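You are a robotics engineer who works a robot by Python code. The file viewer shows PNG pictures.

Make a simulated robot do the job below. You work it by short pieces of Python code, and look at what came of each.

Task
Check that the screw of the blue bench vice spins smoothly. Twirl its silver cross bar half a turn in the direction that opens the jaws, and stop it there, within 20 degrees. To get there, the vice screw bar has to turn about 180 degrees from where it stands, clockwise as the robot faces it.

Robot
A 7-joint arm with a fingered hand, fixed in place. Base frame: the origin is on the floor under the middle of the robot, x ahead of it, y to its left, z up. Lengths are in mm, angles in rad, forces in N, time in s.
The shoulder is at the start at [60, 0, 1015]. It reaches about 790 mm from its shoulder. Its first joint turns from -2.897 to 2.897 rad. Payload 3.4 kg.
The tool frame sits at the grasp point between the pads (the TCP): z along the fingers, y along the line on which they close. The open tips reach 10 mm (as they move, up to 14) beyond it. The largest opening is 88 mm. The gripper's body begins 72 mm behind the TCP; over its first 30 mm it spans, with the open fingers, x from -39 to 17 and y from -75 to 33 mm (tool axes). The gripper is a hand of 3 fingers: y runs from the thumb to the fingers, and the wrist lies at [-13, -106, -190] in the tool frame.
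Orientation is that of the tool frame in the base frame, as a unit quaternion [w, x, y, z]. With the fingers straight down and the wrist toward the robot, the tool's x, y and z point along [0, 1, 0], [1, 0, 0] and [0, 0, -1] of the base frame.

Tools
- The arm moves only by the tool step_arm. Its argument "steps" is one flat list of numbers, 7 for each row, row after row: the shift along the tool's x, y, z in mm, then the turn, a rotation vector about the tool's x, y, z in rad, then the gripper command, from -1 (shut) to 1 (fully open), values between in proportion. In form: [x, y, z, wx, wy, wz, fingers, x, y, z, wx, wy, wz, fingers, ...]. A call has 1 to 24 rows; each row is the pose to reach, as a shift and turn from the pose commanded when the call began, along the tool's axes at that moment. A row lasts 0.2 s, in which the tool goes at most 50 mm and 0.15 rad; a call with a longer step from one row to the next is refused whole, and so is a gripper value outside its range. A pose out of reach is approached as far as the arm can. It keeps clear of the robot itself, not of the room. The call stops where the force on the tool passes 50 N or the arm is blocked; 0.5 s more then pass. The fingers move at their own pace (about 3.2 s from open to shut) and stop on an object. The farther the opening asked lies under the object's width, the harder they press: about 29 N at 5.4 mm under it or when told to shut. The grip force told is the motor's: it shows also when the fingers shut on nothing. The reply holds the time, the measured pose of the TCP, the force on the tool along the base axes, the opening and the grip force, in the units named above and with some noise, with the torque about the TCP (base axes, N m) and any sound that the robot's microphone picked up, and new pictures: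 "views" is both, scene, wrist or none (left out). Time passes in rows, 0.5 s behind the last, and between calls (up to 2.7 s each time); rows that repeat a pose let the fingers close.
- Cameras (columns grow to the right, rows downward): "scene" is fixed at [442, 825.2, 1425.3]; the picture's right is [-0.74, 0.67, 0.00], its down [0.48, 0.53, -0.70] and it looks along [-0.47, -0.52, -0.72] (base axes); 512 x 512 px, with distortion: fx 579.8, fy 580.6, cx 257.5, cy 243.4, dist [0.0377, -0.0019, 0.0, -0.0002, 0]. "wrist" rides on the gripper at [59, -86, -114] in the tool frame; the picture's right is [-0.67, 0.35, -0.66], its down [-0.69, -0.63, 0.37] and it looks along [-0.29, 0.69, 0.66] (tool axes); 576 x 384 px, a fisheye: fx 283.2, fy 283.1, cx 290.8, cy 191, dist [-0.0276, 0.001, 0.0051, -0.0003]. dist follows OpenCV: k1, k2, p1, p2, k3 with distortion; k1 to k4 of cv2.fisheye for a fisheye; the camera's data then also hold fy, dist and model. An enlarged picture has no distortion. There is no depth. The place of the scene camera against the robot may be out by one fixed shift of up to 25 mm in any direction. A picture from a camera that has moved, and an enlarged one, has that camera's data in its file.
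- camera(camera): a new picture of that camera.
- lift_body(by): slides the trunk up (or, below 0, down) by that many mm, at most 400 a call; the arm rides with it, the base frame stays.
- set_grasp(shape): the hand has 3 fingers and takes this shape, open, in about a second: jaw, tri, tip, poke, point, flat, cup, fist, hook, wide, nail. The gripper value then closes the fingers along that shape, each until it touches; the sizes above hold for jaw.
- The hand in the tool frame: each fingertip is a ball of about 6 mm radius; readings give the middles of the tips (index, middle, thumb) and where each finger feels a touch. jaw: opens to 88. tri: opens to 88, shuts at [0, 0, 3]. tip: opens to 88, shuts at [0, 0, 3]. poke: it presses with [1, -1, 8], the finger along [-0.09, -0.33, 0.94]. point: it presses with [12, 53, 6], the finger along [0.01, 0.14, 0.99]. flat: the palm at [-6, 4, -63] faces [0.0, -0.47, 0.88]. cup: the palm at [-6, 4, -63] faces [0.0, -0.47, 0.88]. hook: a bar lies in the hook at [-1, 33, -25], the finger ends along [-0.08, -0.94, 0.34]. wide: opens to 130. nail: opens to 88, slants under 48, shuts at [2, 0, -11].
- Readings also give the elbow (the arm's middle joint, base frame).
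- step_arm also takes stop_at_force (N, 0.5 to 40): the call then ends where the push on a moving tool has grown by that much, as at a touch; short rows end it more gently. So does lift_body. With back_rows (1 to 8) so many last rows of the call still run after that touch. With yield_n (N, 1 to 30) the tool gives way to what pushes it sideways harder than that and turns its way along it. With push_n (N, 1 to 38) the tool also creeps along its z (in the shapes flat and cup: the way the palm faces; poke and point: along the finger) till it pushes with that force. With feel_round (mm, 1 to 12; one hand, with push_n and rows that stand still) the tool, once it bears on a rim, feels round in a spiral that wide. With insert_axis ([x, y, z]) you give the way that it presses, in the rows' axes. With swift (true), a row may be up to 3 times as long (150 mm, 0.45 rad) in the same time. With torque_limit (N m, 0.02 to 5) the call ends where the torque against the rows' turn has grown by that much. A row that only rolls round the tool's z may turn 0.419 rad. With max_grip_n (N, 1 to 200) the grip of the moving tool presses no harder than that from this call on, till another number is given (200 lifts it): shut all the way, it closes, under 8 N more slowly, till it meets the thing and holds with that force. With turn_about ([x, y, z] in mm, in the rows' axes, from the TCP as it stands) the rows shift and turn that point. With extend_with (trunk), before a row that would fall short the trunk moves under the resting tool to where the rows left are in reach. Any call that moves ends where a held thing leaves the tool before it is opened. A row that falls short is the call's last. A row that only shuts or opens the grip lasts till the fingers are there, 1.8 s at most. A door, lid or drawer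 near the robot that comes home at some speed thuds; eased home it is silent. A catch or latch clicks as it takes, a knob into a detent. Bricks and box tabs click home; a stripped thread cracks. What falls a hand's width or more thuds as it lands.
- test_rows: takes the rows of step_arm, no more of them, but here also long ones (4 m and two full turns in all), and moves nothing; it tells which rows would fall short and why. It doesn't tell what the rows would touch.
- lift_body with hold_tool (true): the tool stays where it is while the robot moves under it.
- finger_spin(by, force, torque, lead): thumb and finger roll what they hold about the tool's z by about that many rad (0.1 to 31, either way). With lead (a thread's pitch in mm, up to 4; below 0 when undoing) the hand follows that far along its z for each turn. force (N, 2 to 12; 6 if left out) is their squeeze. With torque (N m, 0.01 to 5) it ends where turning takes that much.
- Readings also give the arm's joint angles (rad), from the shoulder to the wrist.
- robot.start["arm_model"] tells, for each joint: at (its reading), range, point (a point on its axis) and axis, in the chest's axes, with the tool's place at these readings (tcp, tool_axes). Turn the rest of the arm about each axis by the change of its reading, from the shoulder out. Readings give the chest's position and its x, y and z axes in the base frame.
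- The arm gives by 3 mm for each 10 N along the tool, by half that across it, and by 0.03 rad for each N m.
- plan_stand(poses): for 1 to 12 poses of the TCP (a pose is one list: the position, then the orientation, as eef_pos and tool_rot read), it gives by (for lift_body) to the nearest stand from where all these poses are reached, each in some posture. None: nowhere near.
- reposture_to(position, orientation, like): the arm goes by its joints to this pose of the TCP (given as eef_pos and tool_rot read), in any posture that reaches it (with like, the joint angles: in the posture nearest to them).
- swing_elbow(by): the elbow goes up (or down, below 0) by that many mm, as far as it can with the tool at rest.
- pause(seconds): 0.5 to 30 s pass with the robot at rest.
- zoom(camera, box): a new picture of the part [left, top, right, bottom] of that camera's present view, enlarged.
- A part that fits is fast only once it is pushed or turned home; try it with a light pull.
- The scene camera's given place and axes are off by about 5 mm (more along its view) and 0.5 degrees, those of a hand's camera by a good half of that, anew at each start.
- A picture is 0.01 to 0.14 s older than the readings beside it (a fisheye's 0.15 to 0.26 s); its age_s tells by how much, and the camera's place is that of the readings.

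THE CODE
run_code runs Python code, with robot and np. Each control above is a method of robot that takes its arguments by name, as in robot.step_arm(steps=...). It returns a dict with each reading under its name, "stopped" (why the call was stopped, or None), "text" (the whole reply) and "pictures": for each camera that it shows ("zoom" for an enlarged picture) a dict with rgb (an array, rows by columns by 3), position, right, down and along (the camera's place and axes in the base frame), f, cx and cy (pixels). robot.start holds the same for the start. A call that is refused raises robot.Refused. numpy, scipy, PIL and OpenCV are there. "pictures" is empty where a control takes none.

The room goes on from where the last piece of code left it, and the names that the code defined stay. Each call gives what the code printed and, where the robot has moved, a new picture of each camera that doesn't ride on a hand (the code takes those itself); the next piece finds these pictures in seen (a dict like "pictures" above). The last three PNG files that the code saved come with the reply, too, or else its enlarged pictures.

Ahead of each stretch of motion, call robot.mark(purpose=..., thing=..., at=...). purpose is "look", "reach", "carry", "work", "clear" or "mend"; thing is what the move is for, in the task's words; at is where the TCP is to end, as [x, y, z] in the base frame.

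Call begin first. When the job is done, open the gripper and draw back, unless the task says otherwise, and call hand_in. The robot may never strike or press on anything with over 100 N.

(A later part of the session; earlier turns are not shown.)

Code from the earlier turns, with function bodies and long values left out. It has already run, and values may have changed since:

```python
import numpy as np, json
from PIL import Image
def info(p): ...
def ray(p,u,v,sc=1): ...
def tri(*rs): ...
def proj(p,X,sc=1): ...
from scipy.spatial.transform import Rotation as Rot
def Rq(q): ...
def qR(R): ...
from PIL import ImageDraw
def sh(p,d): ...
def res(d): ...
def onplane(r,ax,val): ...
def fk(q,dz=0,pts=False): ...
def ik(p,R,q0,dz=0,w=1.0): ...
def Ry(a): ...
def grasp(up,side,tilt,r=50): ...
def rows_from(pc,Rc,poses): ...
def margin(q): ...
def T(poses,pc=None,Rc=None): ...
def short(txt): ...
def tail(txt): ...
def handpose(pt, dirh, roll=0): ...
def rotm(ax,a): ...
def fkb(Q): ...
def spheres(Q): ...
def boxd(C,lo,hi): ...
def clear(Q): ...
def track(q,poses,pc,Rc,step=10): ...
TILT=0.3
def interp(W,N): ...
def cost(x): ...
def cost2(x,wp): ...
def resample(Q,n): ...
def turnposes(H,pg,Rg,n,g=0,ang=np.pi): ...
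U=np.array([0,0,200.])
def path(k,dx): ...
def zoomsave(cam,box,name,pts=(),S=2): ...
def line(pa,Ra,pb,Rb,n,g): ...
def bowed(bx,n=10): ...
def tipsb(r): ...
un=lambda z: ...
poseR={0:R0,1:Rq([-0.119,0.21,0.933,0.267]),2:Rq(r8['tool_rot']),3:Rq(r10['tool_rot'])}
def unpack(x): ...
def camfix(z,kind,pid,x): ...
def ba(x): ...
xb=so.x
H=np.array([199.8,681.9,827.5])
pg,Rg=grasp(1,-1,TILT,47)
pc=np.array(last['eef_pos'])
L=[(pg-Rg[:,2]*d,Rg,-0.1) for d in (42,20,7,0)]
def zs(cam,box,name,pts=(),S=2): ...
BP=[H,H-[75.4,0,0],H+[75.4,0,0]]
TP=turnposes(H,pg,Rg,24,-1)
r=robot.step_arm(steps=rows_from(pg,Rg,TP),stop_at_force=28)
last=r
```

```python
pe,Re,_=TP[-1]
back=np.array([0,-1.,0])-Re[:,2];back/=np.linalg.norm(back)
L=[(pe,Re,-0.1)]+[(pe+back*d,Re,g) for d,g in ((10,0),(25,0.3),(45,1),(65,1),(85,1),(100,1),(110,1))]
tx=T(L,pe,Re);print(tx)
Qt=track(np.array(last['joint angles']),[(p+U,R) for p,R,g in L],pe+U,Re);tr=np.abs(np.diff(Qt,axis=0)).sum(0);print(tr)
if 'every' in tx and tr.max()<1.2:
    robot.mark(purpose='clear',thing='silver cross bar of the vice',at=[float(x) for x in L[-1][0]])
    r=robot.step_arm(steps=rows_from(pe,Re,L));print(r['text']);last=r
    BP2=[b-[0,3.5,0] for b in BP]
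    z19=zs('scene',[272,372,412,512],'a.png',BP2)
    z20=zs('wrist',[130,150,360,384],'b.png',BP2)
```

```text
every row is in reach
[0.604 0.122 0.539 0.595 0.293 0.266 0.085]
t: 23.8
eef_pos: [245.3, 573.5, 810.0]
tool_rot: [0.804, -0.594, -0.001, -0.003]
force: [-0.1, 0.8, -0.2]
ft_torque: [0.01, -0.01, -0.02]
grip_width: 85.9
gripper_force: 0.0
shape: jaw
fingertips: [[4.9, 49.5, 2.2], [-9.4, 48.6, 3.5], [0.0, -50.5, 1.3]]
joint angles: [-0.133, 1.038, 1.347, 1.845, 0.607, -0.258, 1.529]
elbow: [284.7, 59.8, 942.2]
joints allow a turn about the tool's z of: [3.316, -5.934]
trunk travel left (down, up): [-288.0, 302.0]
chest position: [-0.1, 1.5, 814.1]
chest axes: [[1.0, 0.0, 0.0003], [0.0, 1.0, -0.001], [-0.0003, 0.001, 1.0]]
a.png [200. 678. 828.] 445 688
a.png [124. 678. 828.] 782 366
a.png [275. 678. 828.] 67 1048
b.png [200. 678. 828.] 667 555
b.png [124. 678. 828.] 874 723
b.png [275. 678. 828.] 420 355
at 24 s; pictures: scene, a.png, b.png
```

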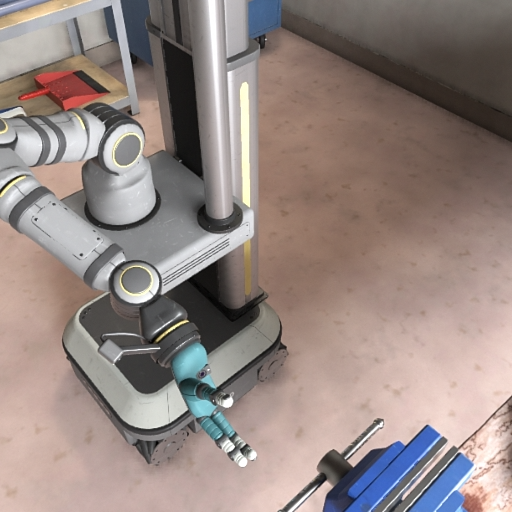

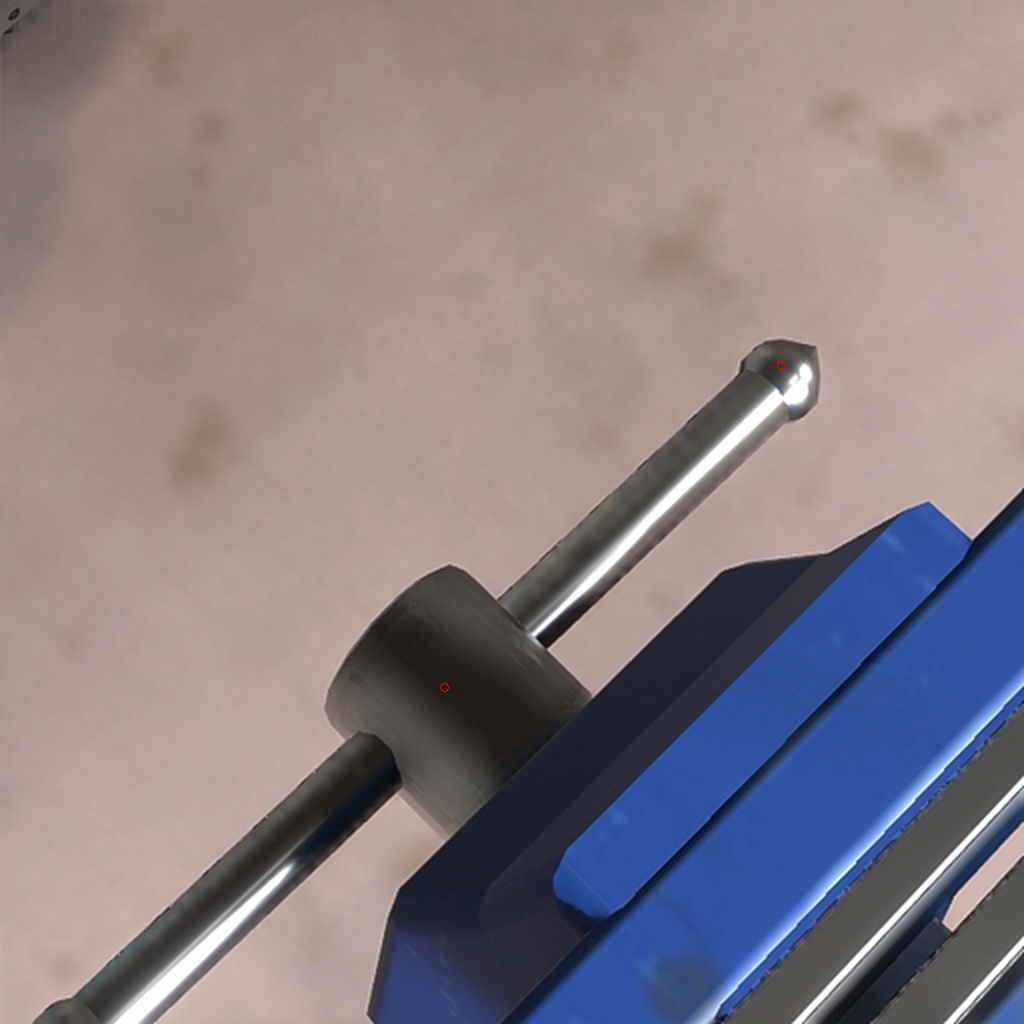

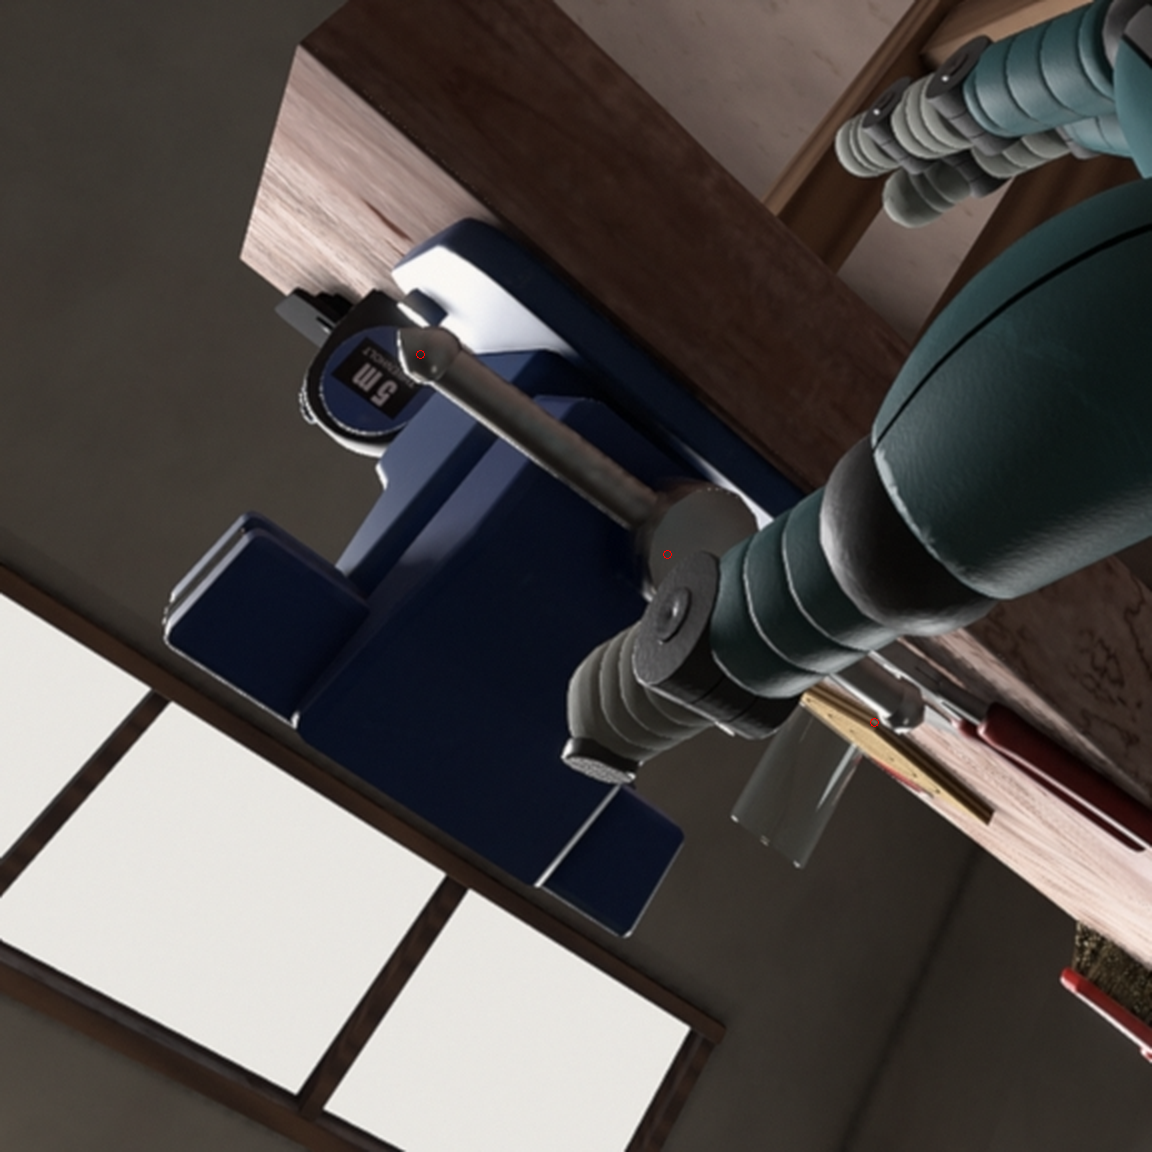

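```python
yb=BP2[0][1]
l=onplane(ray(z19,780,380,2),1,yb);h=onplane(ray(z19,445,688,2),1,yb)
print('scene',180+np.degrees(np.arctan2(l[2]-h[2],h[0]-l[0])))
l=onplane(ray(z20,900,706,2),1,yb);rr=onplane(ray(z20,430,354,2),1,yb)
print('wrist',180+np.degrees(np.arctan2(l[2]-rr[2],rr[0]-l[0])))
```

```text
scene 175.92747620306068
wrist 177.84287720010255
at 24 s; pictures: none, as the robot has not moved
```

Request:
hand_in()

```text
Handed in.
```

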